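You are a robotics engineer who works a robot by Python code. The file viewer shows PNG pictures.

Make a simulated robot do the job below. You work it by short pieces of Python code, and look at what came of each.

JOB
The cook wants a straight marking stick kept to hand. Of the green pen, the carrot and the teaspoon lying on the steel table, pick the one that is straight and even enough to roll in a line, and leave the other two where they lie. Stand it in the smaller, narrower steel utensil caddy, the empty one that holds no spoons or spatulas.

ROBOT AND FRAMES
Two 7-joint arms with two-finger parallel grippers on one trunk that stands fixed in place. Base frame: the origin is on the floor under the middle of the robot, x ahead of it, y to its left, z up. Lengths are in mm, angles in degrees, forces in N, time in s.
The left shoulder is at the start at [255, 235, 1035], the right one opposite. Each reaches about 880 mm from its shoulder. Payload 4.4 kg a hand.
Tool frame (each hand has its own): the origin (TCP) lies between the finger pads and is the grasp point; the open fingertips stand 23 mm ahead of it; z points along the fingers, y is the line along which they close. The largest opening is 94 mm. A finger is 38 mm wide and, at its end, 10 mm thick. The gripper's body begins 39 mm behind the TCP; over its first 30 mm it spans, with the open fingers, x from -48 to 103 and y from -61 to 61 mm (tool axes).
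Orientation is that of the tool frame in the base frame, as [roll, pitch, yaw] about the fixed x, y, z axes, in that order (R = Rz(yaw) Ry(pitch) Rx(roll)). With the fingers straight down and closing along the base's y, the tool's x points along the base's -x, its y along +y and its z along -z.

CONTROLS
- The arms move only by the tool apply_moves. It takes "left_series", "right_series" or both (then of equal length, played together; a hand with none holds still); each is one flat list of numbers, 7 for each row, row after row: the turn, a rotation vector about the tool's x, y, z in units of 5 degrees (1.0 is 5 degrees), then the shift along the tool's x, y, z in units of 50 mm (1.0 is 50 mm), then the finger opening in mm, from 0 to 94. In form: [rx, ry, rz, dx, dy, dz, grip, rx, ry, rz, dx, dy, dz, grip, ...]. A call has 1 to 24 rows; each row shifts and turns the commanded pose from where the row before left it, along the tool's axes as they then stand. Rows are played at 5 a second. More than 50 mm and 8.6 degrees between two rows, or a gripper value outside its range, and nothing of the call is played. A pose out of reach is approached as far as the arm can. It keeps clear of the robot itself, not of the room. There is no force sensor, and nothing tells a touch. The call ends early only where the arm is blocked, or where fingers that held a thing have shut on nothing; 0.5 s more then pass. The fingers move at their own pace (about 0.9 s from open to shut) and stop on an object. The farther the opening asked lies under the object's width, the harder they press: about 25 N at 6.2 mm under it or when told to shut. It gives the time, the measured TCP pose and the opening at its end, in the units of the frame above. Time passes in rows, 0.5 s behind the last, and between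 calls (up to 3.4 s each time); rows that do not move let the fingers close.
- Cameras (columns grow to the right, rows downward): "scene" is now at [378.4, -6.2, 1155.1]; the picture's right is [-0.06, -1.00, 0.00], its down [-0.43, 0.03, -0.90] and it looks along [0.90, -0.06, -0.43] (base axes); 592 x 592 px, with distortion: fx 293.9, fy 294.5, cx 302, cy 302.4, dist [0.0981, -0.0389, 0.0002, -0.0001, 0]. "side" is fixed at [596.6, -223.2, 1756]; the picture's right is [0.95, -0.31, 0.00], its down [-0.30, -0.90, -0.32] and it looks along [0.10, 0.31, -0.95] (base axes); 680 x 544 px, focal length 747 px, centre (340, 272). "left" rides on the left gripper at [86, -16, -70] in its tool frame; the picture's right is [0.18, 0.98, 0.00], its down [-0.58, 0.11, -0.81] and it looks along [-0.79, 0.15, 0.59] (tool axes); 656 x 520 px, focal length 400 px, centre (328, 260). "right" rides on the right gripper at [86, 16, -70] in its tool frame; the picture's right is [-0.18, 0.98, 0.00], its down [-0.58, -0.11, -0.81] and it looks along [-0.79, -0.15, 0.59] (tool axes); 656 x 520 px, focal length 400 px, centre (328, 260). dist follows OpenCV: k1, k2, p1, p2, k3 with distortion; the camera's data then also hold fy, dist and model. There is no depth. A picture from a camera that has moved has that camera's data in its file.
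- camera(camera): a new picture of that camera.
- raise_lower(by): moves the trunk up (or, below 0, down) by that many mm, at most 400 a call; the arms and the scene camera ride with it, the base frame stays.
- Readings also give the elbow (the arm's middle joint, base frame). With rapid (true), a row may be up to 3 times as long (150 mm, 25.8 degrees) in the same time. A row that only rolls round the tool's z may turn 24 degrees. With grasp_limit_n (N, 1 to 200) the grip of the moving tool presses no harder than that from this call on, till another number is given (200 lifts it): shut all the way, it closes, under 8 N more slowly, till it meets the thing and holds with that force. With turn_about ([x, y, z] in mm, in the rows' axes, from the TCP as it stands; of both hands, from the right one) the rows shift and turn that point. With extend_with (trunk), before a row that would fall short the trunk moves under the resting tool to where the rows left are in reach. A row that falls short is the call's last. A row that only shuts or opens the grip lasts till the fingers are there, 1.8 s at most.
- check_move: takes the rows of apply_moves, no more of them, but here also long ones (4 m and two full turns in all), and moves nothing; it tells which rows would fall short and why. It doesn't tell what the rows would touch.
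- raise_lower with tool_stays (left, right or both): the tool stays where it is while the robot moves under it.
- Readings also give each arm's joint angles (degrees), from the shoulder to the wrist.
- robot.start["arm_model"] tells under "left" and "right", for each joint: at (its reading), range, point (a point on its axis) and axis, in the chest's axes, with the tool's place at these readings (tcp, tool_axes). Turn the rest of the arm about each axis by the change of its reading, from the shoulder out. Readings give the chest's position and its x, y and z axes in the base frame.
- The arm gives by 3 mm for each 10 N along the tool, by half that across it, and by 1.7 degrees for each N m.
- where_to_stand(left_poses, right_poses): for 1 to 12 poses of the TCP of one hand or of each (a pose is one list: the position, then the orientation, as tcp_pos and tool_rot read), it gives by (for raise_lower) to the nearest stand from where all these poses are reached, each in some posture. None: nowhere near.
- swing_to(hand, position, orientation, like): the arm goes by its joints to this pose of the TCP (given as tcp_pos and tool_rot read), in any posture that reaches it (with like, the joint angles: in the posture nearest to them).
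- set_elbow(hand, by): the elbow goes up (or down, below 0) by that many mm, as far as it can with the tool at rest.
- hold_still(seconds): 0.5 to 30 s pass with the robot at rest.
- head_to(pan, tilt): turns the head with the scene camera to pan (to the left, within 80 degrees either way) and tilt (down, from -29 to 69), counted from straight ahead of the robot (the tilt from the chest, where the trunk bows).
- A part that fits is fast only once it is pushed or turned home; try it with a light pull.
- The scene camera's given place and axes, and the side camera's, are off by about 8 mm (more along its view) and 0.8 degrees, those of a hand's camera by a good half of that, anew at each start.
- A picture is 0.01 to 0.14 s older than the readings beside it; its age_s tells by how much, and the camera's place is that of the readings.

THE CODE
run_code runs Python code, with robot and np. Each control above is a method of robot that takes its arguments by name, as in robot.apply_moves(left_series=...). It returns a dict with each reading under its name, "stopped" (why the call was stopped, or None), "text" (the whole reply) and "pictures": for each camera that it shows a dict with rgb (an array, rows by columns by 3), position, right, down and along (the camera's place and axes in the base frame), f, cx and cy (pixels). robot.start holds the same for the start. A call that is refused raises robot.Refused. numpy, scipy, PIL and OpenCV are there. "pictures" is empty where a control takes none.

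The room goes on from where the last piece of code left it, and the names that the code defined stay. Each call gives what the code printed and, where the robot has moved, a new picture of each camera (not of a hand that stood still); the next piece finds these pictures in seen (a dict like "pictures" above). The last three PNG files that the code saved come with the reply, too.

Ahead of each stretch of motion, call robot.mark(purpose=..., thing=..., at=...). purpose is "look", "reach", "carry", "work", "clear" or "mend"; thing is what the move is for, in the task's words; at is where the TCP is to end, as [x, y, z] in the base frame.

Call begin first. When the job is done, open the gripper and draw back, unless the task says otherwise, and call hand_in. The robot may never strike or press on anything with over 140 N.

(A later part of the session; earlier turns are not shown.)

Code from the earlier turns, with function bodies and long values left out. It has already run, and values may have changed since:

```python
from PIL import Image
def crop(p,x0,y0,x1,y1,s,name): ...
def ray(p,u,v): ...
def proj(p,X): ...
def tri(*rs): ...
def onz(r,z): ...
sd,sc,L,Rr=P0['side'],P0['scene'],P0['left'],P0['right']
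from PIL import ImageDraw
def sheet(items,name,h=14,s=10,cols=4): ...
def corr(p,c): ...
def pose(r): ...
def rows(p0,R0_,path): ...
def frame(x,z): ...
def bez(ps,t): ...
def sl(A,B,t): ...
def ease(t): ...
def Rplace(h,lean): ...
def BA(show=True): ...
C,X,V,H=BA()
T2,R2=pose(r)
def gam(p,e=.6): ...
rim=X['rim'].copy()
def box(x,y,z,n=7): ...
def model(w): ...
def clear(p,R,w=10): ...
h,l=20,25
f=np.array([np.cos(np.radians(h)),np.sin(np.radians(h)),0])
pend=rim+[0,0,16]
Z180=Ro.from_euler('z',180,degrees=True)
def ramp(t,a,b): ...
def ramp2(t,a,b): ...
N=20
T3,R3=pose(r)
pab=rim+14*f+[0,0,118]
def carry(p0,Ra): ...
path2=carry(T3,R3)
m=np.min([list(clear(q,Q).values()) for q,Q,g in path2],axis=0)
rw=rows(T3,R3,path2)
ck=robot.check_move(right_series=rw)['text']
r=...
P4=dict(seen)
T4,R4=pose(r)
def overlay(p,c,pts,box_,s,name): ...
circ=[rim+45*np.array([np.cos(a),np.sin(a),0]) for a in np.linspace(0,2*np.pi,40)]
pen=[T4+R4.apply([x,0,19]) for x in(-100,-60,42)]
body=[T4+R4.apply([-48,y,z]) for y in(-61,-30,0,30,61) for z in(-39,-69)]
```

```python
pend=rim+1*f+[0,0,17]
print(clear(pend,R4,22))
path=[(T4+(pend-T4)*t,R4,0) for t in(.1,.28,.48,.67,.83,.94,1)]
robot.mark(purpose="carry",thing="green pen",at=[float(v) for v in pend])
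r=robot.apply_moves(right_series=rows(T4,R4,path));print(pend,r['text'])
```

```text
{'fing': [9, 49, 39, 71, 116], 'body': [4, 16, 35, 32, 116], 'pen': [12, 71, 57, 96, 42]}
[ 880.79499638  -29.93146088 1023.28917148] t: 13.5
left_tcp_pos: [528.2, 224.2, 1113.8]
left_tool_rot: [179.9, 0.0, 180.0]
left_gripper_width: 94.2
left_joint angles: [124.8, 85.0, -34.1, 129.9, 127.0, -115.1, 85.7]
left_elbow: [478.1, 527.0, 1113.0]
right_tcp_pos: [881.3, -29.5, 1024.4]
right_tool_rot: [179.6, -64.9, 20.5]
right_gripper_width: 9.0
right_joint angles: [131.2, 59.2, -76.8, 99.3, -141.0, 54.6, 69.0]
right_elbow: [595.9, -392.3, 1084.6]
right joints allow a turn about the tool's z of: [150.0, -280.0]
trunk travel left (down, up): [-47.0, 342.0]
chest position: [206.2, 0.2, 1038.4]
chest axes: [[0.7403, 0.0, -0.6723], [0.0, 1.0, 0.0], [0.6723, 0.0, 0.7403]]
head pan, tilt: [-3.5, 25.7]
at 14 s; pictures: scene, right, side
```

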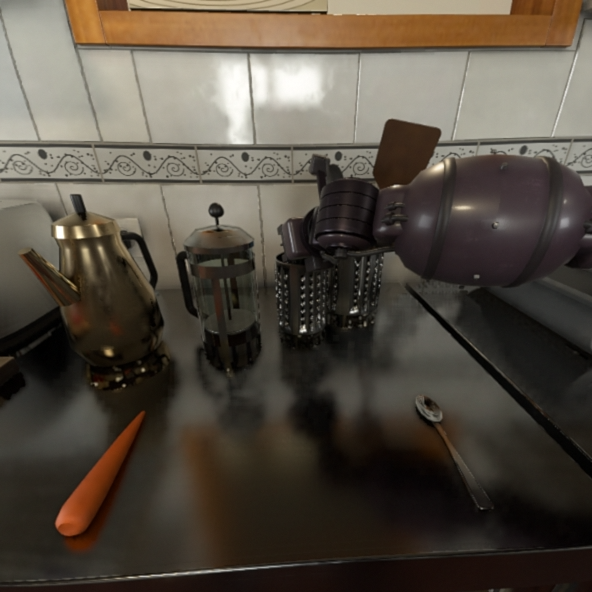

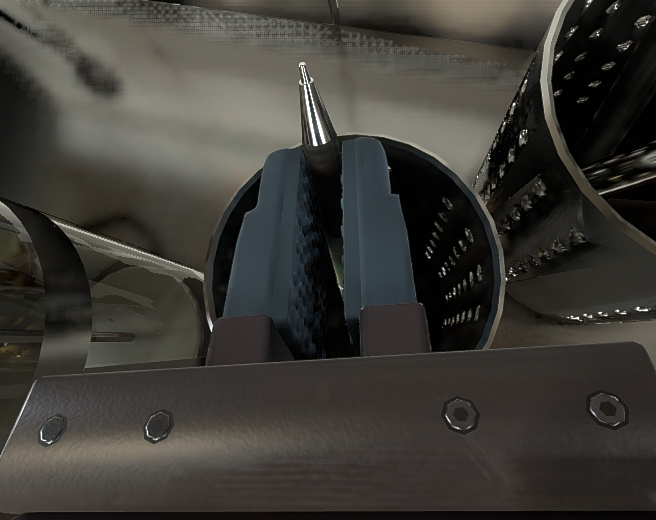

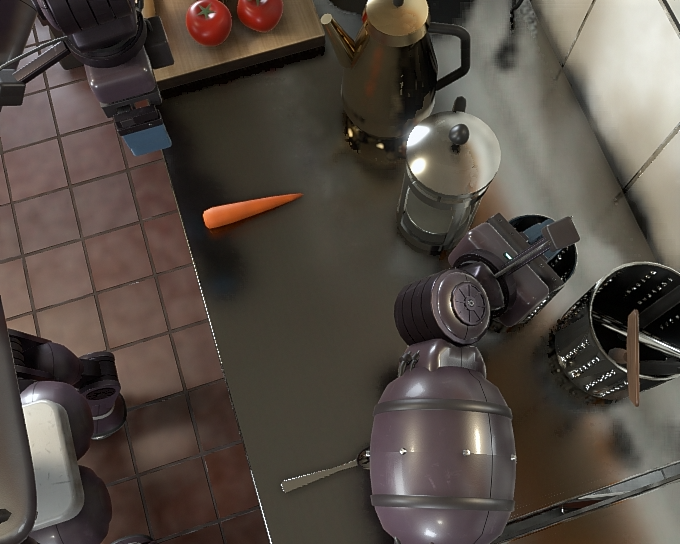

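```python
T5,R5=pose(r)
pout=T5-130*f+[0,0,100]
robot.mark(purpose="clear",thing="green pen",at=[float(v) for v in pout])
r=robot.apply_moves(right_series=[0,0,0,0,0,0,22]);print(r['text'])
```

```text
t: 14.3
left_tcp_pos: [528.4, 224.2, 1113.6]
left_tool_rot: [179.9, 0.0, 180.0]
left_gripper_width: 94.2
left_joint angles: [124.8, 85.0, -34.1, 129.9, 127.0, -115.1, 85.7]
left_elbow: [478.1, 527.0, 1113.0]
right_tcp_pos: [881.5, -29.6, 1024.0]
right_tool_rot: [179.6, -64.9, 20.5]
right_gripper_width: 22.2
right_joint angles: [131.2, 59.2, -76.8, 99.3, -141.0, 54.5, 69.0]
right_elbow: [595.9, -392.3, 1084.6]
right joints allow a turn about the tool's z of: [150.0, -280.0]
trunk travel left (down, up): [-47.0, 342.0]
chest position: [206.3, 0.2, 1038.3]
chest axes: [[0.7401, 0.0, -0.6724], [0.0, 1.0, 0.0], [0.6724, 0.0, 0.7401]]
head pan, tilt: [-3.5, 25.7]
at 14 s; pictures: scene, right, side
```

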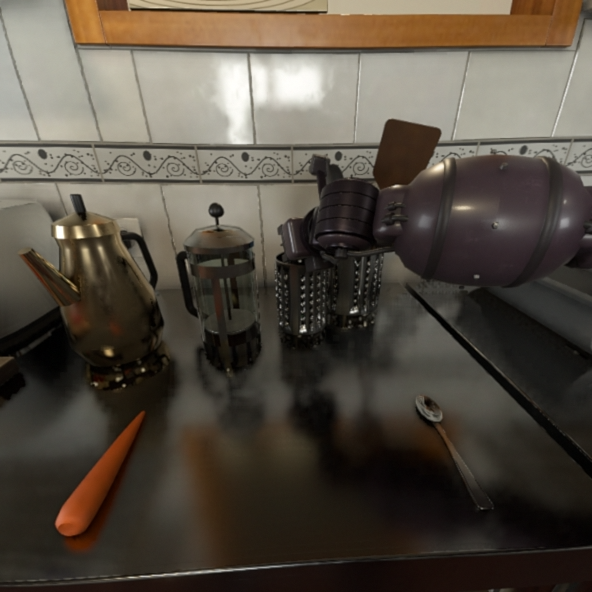

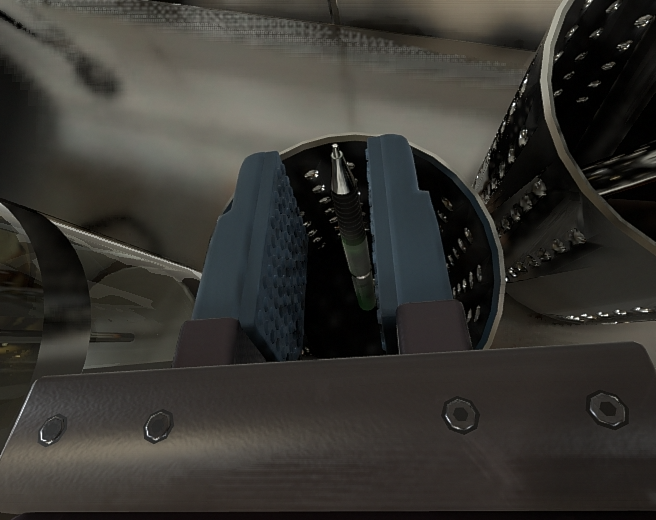

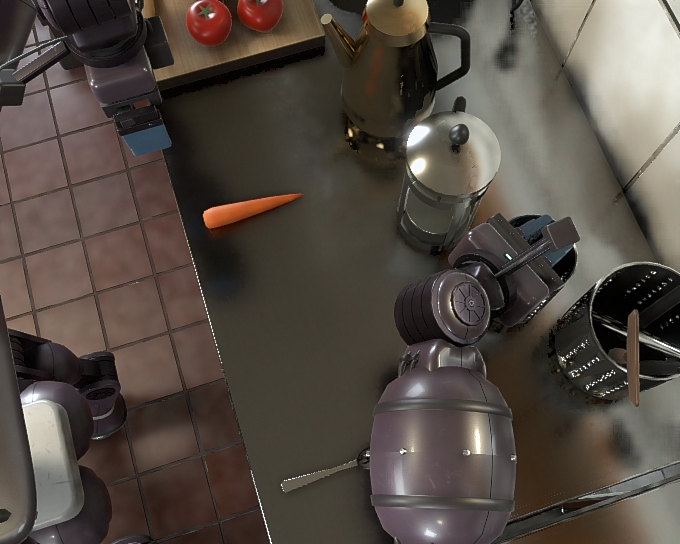

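```python
T5,R5=pose(r)
pout=T5-140*f+[0,0,80]
n=8
path=[(bez([T5,T5+[0,0,70]-10*f,pout],ease(i/n)),R5,g) for i,g in zip(range(1,n+1),[22,22,22,40,60,80,94,94])]
m=np.array([[clear(q,Q,g)[k] for k in('fing','body')] for q,Q,g in path]);print(m.min(axis=(1,2)))
rw=rows(T5,R5,path);ck=robot.check_move(right_series=rw)['text'];print(ck)
if 'every row' in ck and m.min()>8:
    robot.mark(purpose="clear",thing="green pen",at=[float(v) for v in pout])
    r=robot.apply_moves(right_series=rw);print(r['text'])
    c=robot.camera(camera='side')['pictures']['side'];crop(gam(c),450,190,620,350,5,'a.png')
    Image.fromarray((c['rgb']//2+sd['rgb']//2)).save('b.png')
```

```text
[11 21 30 32 32 33 36 43]
every row is in reach
t: 16.8
left_tcp_pos: [528.5, 224.1, 1113.6]
left_tool_rot: [179.9, 0.0, 180.0]
left_gripper_width: 94.2
left_joint angles: [125.4, 84.9, -34.0, 129.9, 127.3, -115.3, 86.0]
left_elbow: [483.5, 525.9, 1110.1]
right_tcp_pos: [749.3, -77.5, 1102.1]
right_tool_rot: [179.8, -65.0, 20.4]
right_gripper_width: 93.6
right_joint angles: [139.7, 74.4, -73.3, 124.3, -131.1, 66.9, 73.4]
right_elbow: [538.7, -464.8, 1134.2]
right joints allow a turn about the tool's z of: [150.0, -260.0]
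trunk travel left (down, up): [-47.0, 342.0]
chest position: [206.9, -0.8, 1034.9]
chest axes: [[0.7362, 0.0, -0.6768], [0.0001, 1.0, 0.0001], [0.6768, -0.0001, 0.7362]]
head pan, tilt: [-3.5, 25.7]
at 17 s; pictures: scene, right, side, a.png, b.png
```

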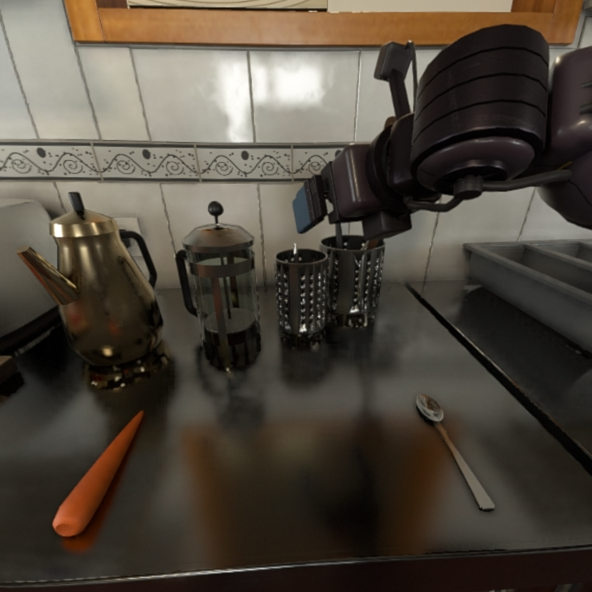

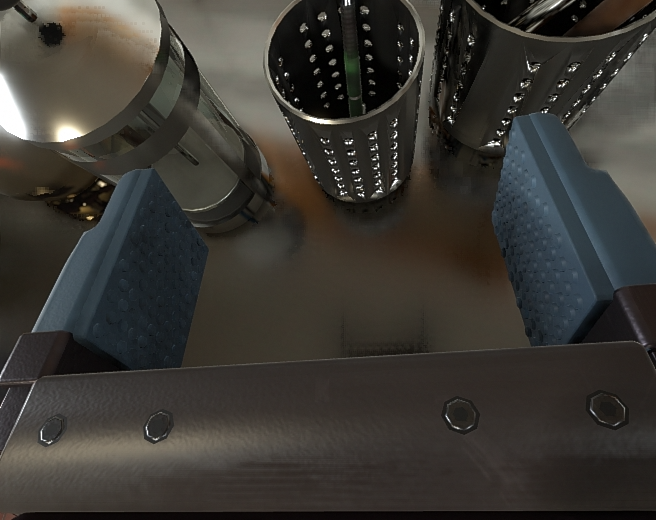

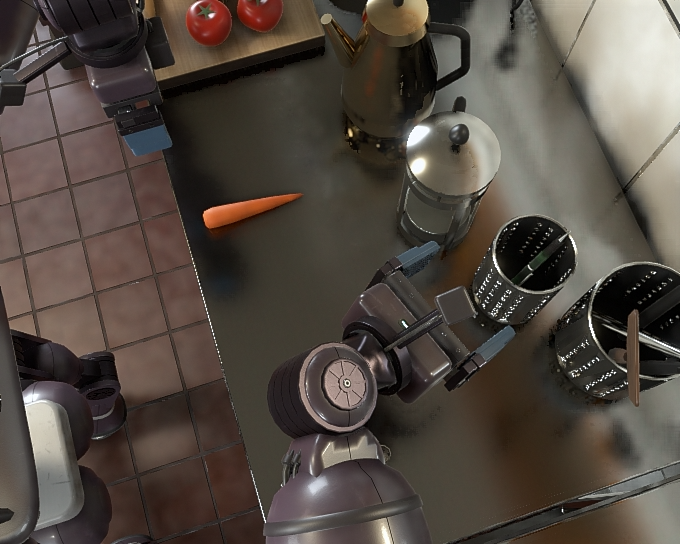

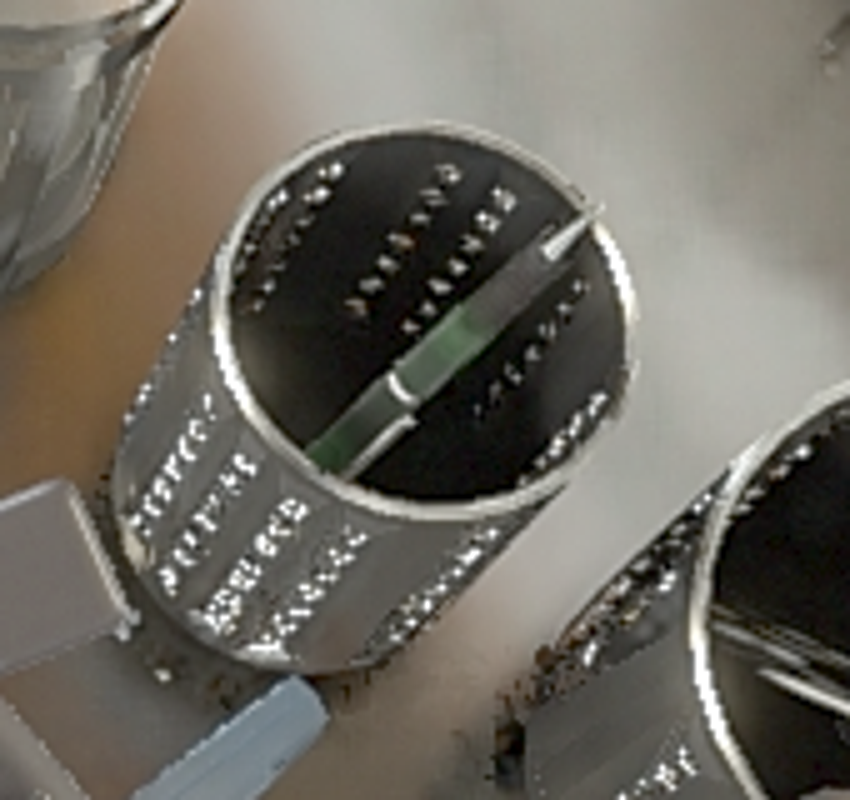

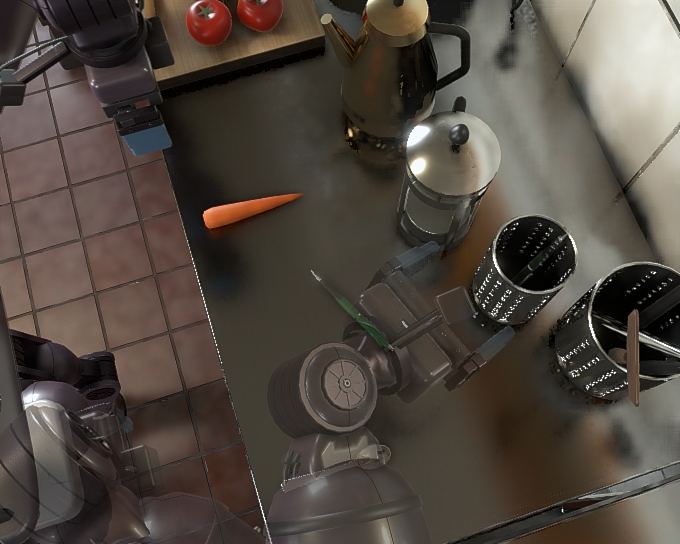

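Request:
hand_in()

```text
Handed in.
```

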